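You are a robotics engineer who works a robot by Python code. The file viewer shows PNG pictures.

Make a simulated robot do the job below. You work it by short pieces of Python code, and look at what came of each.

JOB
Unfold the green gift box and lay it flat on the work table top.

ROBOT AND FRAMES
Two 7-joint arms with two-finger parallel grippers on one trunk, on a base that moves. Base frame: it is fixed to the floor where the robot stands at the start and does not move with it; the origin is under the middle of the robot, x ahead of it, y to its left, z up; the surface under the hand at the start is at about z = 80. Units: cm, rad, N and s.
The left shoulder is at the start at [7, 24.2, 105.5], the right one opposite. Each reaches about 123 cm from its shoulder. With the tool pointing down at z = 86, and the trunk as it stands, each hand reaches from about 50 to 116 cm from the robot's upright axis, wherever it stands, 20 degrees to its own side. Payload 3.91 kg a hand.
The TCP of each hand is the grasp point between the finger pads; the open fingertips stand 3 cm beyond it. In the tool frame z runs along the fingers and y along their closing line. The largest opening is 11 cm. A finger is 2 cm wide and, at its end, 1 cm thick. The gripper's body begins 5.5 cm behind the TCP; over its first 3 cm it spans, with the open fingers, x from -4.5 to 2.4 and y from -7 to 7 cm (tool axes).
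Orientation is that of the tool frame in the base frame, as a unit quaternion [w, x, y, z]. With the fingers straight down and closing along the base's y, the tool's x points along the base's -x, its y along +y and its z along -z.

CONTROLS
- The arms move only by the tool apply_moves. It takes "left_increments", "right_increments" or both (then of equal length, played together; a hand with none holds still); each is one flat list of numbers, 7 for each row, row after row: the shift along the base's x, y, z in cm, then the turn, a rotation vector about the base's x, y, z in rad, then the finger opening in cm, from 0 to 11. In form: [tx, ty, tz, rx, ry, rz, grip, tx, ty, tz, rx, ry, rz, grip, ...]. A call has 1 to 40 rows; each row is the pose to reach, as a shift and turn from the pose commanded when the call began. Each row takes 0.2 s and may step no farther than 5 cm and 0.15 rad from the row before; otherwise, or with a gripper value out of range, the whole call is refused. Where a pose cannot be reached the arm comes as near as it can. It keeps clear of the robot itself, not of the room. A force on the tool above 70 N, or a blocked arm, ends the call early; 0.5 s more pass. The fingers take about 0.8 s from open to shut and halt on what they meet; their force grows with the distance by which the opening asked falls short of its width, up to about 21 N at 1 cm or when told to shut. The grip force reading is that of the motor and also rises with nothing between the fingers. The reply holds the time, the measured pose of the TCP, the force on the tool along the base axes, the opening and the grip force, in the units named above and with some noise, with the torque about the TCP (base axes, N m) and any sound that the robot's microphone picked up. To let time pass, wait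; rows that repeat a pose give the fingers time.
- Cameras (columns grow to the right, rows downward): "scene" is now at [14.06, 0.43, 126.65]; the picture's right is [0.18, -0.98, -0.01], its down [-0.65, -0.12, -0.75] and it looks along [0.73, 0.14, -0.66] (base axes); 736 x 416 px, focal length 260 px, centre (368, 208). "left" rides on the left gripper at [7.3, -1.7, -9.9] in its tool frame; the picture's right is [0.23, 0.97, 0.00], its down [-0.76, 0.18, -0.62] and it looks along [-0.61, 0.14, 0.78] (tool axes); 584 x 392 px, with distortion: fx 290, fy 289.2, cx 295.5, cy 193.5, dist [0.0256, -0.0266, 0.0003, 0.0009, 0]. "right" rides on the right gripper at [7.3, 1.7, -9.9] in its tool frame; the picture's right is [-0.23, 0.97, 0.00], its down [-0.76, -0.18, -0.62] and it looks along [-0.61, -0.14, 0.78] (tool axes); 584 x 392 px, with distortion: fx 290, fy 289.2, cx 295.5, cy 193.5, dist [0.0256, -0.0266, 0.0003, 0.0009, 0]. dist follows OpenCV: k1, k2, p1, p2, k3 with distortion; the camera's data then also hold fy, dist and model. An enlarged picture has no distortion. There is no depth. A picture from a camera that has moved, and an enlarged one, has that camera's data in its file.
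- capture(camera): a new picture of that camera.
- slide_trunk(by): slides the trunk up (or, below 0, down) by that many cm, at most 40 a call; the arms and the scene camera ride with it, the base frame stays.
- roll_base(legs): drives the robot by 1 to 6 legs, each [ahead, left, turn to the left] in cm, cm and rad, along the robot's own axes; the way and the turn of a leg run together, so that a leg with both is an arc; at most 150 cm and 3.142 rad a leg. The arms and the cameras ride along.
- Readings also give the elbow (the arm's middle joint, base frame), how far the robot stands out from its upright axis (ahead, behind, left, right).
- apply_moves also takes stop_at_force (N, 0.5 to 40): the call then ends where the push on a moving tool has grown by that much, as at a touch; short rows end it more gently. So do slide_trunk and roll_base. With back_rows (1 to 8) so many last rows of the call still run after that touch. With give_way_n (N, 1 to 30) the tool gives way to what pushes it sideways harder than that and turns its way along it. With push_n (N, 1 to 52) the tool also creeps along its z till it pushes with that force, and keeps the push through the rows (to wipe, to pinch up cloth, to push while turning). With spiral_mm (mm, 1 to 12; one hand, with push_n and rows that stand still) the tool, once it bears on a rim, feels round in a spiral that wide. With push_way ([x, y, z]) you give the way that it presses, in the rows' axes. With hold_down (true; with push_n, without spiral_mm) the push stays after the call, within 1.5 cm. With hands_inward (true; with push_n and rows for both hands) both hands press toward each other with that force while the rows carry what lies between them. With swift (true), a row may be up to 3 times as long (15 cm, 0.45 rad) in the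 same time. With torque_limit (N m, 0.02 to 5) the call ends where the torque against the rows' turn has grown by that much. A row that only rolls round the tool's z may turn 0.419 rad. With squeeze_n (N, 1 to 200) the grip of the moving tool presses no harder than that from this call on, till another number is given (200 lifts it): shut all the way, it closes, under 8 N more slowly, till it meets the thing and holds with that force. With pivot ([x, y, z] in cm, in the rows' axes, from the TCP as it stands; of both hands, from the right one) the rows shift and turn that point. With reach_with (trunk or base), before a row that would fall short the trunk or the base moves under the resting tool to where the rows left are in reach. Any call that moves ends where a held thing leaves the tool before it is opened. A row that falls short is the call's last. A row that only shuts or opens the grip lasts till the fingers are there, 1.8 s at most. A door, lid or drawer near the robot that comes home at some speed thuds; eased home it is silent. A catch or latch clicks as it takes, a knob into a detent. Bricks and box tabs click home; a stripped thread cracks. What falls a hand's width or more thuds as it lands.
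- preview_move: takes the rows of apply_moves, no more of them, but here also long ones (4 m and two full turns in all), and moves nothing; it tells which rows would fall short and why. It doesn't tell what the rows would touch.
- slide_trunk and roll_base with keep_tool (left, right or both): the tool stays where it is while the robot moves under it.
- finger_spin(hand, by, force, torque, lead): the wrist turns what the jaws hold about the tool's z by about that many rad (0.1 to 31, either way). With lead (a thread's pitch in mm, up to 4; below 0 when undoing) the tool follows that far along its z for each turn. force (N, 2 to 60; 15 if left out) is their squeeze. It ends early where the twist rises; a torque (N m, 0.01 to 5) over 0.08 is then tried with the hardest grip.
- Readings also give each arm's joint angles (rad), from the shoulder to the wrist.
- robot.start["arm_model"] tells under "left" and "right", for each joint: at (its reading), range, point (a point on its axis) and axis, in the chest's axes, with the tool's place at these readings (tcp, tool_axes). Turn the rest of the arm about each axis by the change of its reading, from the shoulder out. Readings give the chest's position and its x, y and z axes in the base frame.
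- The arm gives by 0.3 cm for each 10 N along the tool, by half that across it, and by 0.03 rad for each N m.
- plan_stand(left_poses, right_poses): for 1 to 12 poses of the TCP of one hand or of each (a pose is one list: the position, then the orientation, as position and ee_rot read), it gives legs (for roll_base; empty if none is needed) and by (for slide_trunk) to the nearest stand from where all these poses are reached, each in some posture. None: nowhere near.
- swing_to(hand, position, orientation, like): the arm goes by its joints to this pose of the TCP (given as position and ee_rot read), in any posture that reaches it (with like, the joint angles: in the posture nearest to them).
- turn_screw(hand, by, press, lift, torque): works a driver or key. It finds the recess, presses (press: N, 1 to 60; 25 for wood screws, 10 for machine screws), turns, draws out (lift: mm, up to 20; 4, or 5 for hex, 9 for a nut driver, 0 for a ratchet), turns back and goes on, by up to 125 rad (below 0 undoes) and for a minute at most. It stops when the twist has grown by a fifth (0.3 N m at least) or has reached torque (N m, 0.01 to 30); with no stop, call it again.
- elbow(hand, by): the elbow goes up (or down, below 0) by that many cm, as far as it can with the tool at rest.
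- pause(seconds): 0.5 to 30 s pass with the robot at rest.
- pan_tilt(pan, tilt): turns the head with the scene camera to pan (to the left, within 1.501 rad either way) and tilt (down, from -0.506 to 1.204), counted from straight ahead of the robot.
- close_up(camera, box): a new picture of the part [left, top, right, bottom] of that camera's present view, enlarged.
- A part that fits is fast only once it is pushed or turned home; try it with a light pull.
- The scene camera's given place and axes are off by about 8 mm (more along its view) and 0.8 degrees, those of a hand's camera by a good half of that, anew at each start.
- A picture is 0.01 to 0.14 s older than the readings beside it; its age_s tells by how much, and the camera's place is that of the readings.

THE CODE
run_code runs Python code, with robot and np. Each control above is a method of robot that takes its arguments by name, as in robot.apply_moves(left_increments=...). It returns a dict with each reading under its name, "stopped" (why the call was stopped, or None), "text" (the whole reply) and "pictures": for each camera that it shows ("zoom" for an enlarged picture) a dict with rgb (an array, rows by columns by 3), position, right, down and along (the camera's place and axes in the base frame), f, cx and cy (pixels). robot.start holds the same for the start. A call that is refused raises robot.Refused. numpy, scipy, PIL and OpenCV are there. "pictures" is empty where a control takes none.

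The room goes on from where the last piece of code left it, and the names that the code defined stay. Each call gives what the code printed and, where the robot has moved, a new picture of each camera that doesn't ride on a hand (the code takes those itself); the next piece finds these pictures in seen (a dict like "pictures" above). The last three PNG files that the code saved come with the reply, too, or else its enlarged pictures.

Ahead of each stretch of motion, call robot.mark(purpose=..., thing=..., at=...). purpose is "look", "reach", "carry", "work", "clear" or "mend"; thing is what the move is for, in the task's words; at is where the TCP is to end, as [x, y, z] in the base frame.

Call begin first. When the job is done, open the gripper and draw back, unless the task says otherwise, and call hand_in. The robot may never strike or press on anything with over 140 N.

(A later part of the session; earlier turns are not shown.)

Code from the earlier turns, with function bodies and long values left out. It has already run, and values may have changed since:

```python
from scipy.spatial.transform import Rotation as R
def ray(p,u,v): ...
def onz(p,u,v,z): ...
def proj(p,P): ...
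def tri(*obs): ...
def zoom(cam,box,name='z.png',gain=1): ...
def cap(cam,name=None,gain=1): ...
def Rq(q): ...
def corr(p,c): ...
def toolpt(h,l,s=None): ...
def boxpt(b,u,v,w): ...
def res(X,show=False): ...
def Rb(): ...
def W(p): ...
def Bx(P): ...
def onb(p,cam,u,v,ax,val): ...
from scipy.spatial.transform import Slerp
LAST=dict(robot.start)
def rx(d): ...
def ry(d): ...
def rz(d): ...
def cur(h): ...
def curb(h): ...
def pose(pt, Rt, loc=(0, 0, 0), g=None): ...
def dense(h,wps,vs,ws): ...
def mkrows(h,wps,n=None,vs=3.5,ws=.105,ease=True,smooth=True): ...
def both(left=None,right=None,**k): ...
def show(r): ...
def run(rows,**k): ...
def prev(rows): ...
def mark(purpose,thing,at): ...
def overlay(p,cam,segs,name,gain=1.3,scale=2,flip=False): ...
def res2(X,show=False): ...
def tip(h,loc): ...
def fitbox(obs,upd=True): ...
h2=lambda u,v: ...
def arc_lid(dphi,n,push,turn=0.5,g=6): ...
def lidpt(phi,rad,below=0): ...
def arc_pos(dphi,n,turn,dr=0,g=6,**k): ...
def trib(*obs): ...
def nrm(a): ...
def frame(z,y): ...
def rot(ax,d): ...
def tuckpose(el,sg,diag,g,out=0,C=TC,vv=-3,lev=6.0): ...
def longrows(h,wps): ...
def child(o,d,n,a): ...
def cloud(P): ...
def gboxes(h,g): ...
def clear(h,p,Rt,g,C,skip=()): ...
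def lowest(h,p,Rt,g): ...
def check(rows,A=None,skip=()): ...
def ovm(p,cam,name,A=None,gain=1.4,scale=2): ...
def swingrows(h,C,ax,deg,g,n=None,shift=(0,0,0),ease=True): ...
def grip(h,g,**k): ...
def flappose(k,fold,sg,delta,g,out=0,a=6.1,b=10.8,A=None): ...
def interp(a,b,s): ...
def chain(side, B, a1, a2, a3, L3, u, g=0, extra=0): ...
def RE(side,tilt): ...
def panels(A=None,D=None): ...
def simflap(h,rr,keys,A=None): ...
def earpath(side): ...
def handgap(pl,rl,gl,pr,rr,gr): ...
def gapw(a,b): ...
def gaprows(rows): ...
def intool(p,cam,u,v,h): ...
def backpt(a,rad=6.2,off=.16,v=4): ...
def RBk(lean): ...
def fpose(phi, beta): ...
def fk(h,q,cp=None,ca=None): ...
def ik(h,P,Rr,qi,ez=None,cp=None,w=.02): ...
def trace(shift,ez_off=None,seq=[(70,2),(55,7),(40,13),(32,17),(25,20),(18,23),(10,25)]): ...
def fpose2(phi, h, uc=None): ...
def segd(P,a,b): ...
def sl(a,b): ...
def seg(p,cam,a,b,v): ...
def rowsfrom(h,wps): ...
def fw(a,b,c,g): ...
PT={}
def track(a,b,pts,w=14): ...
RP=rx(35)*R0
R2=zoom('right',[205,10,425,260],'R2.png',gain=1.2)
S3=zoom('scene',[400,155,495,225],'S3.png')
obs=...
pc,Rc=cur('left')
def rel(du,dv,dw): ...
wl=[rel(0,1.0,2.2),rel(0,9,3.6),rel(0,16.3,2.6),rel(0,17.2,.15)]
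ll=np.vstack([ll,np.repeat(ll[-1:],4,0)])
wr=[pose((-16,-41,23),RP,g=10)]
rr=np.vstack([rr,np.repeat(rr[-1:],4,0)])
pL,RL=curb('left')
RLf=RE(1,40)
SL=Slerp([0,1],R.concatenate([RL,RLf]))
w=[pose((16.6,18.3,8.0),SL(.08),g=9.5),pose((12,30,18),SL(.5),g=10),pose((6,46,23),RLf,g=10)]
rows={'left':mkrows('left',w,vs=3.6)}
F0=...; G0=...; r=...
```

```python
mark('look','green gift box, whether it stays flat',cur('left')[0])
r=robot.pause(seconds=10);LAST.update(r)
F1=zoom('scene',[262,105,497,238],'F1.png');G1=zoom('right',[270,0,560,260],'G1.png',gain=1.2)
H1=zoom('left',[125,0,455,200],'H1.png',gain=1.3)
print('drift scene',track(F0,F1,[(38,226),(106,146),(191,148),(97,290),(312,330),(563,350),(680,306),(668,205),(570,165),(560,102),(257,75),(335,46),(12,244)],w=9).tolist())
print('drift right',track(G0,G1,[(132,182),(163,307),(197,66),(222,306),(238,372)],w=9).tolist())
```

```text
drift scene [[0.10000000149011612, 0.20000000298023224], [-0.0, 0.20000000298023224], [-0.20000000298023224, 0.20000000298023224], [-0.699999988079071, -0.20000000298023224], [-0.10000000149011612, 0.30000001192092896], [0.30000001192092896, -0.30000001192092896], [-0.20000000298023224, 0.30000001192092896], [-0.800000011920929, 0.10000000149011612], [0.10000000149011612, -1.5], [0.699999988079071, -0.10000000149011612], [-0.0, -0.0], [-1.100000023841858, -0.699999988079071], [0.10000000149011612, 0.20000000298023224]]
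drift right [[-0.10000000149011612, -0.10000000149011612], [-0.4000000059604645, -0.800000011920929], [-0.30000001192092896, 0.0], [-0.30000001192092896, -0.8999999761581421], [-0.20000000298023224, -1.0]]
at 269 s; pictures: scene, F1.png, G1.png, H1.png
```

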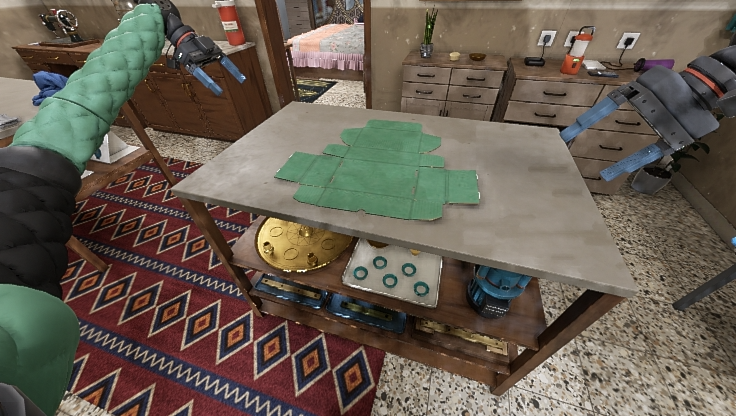

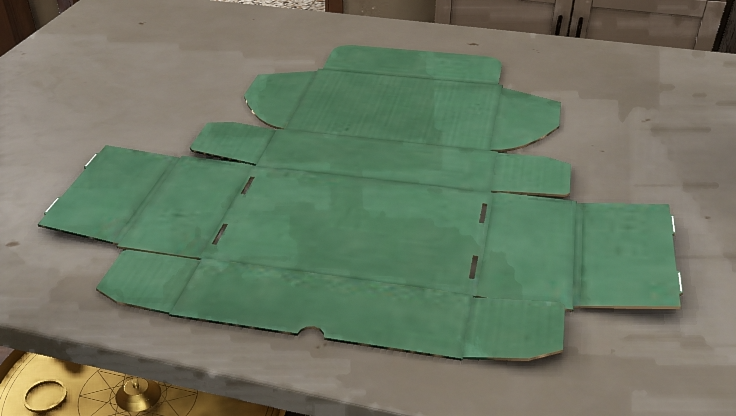

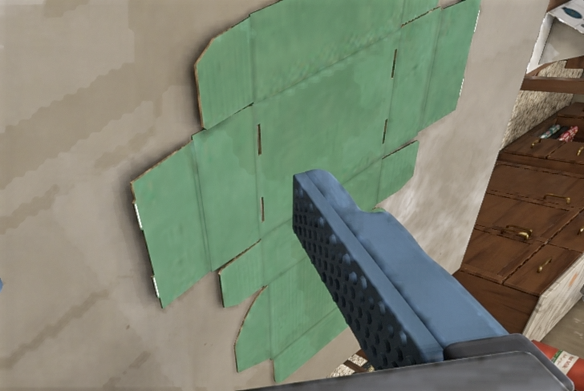

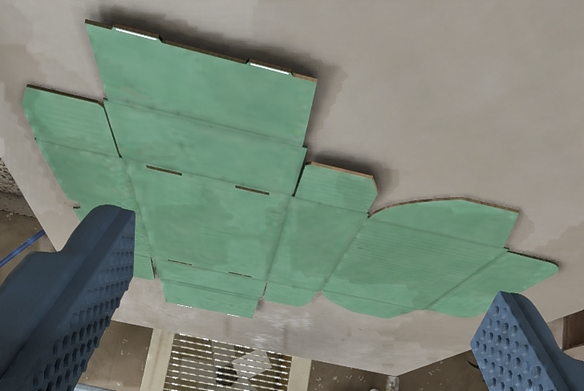

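```python
obs={'innerL front':((F1,'scene',39,224),(H1,'left',85,23)),
'innerL back':((F1,'scene',106,146),(H1,'left',317,81)),
'earFL':((F1,'scene',97,288),(H1,'left',26,88)),
'front top L':((F1,'scene',168,314),(H1,'left',35,138)),
'earBL':((F1,'scene',208,123),(H1,'left',372,180)),
'flapL':((F1,'scene',257,75),(H1,'left',517,213)),
'tuckcreaseL':((F1,'scene',324,70),(H1,'left',505,250)),
'tuck far L':((F1,'scene',336,47),(H1,'left',557,267)),
'lidcreaseL':((F1,'scene',284,128),(H1,'left',369,215)),
'slotFL':((F1,'scene',220,234),(H1,'left',164,170)),
'slotBL':((F1,'scene',247,185),(H1,'left',253,190)),
'innerR front':((F1,'scene',680,305),(G1,'right',134,183),(H1,'left',166,303)),
'innerR back':((F1,'scene',668,205),(G1,'right',165,308),(H1,'left',252,318)),
'earFR':((F1,'scene',562,348),(G1,'right',198,67)),
'front top R':((F1,'scene',463,355),(G1,'right',250,16)),
'earBR':((F1,'scene',570,166),(G1,'right',225,307)),
'flapR':((F1,'scene',560,102),(G1,'right',239,371)),
}
for k,o in obs.items():
    P,e=trib(*o);print(k,np.round(P,2),np.round(e,2))
print(curb('left')[0],curb('right')[0])
```

```text
innerL front [-8.04 28.35  1.03] [0.01 0.01]
innerL back [ 6.52 28.57  1.  ] [0.01 0.01]
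earFL [-14.65  19.34   0.31] [0. 0.]
front top L [-16.31  12.12   0.18] [0. 0.]
earBL [13.13 19.52  1.19] [0.02 0.02]
flapL [26.96 18.47  0.4 ] [0.01 0.01]
tuckcreaseL [30.34 10.92  0.12] [0.09 0.09]
tuck far L [36.39 10.86  0.58] [0.01 0.01]
lidcreaseL [15.26 11.62  0.13] [0.16 0.16]
slotFL [-4.88 11.72  0.23] [0.02 0.02]
slotBL [ 3.54 11.89  0.27] [0.01 0.01]
innerR front [ -7.88 -28.23   1.66] [0.05 0.16 0.13]
innerR back [  6.69 -28.03   1.47] [0.05 0.14 0.09]
earFR [-14.35 -19.44   1.12] [0.06 0.06]
front top R [-16.16 -12.27   0.37] [0.19 0.19]
earBR [ 13.13 -19.2    0.56] [0.11 0.11]
flapR [ 27.   -17.67   0.25] [0.28 0.28]
[ 6.13 45.99 22.75] [-16.07 -41.07  22.98]
at 269 s; pictures: none, as the robot has not moved
```

Request:
hand_in()

```text
Handed in.
```

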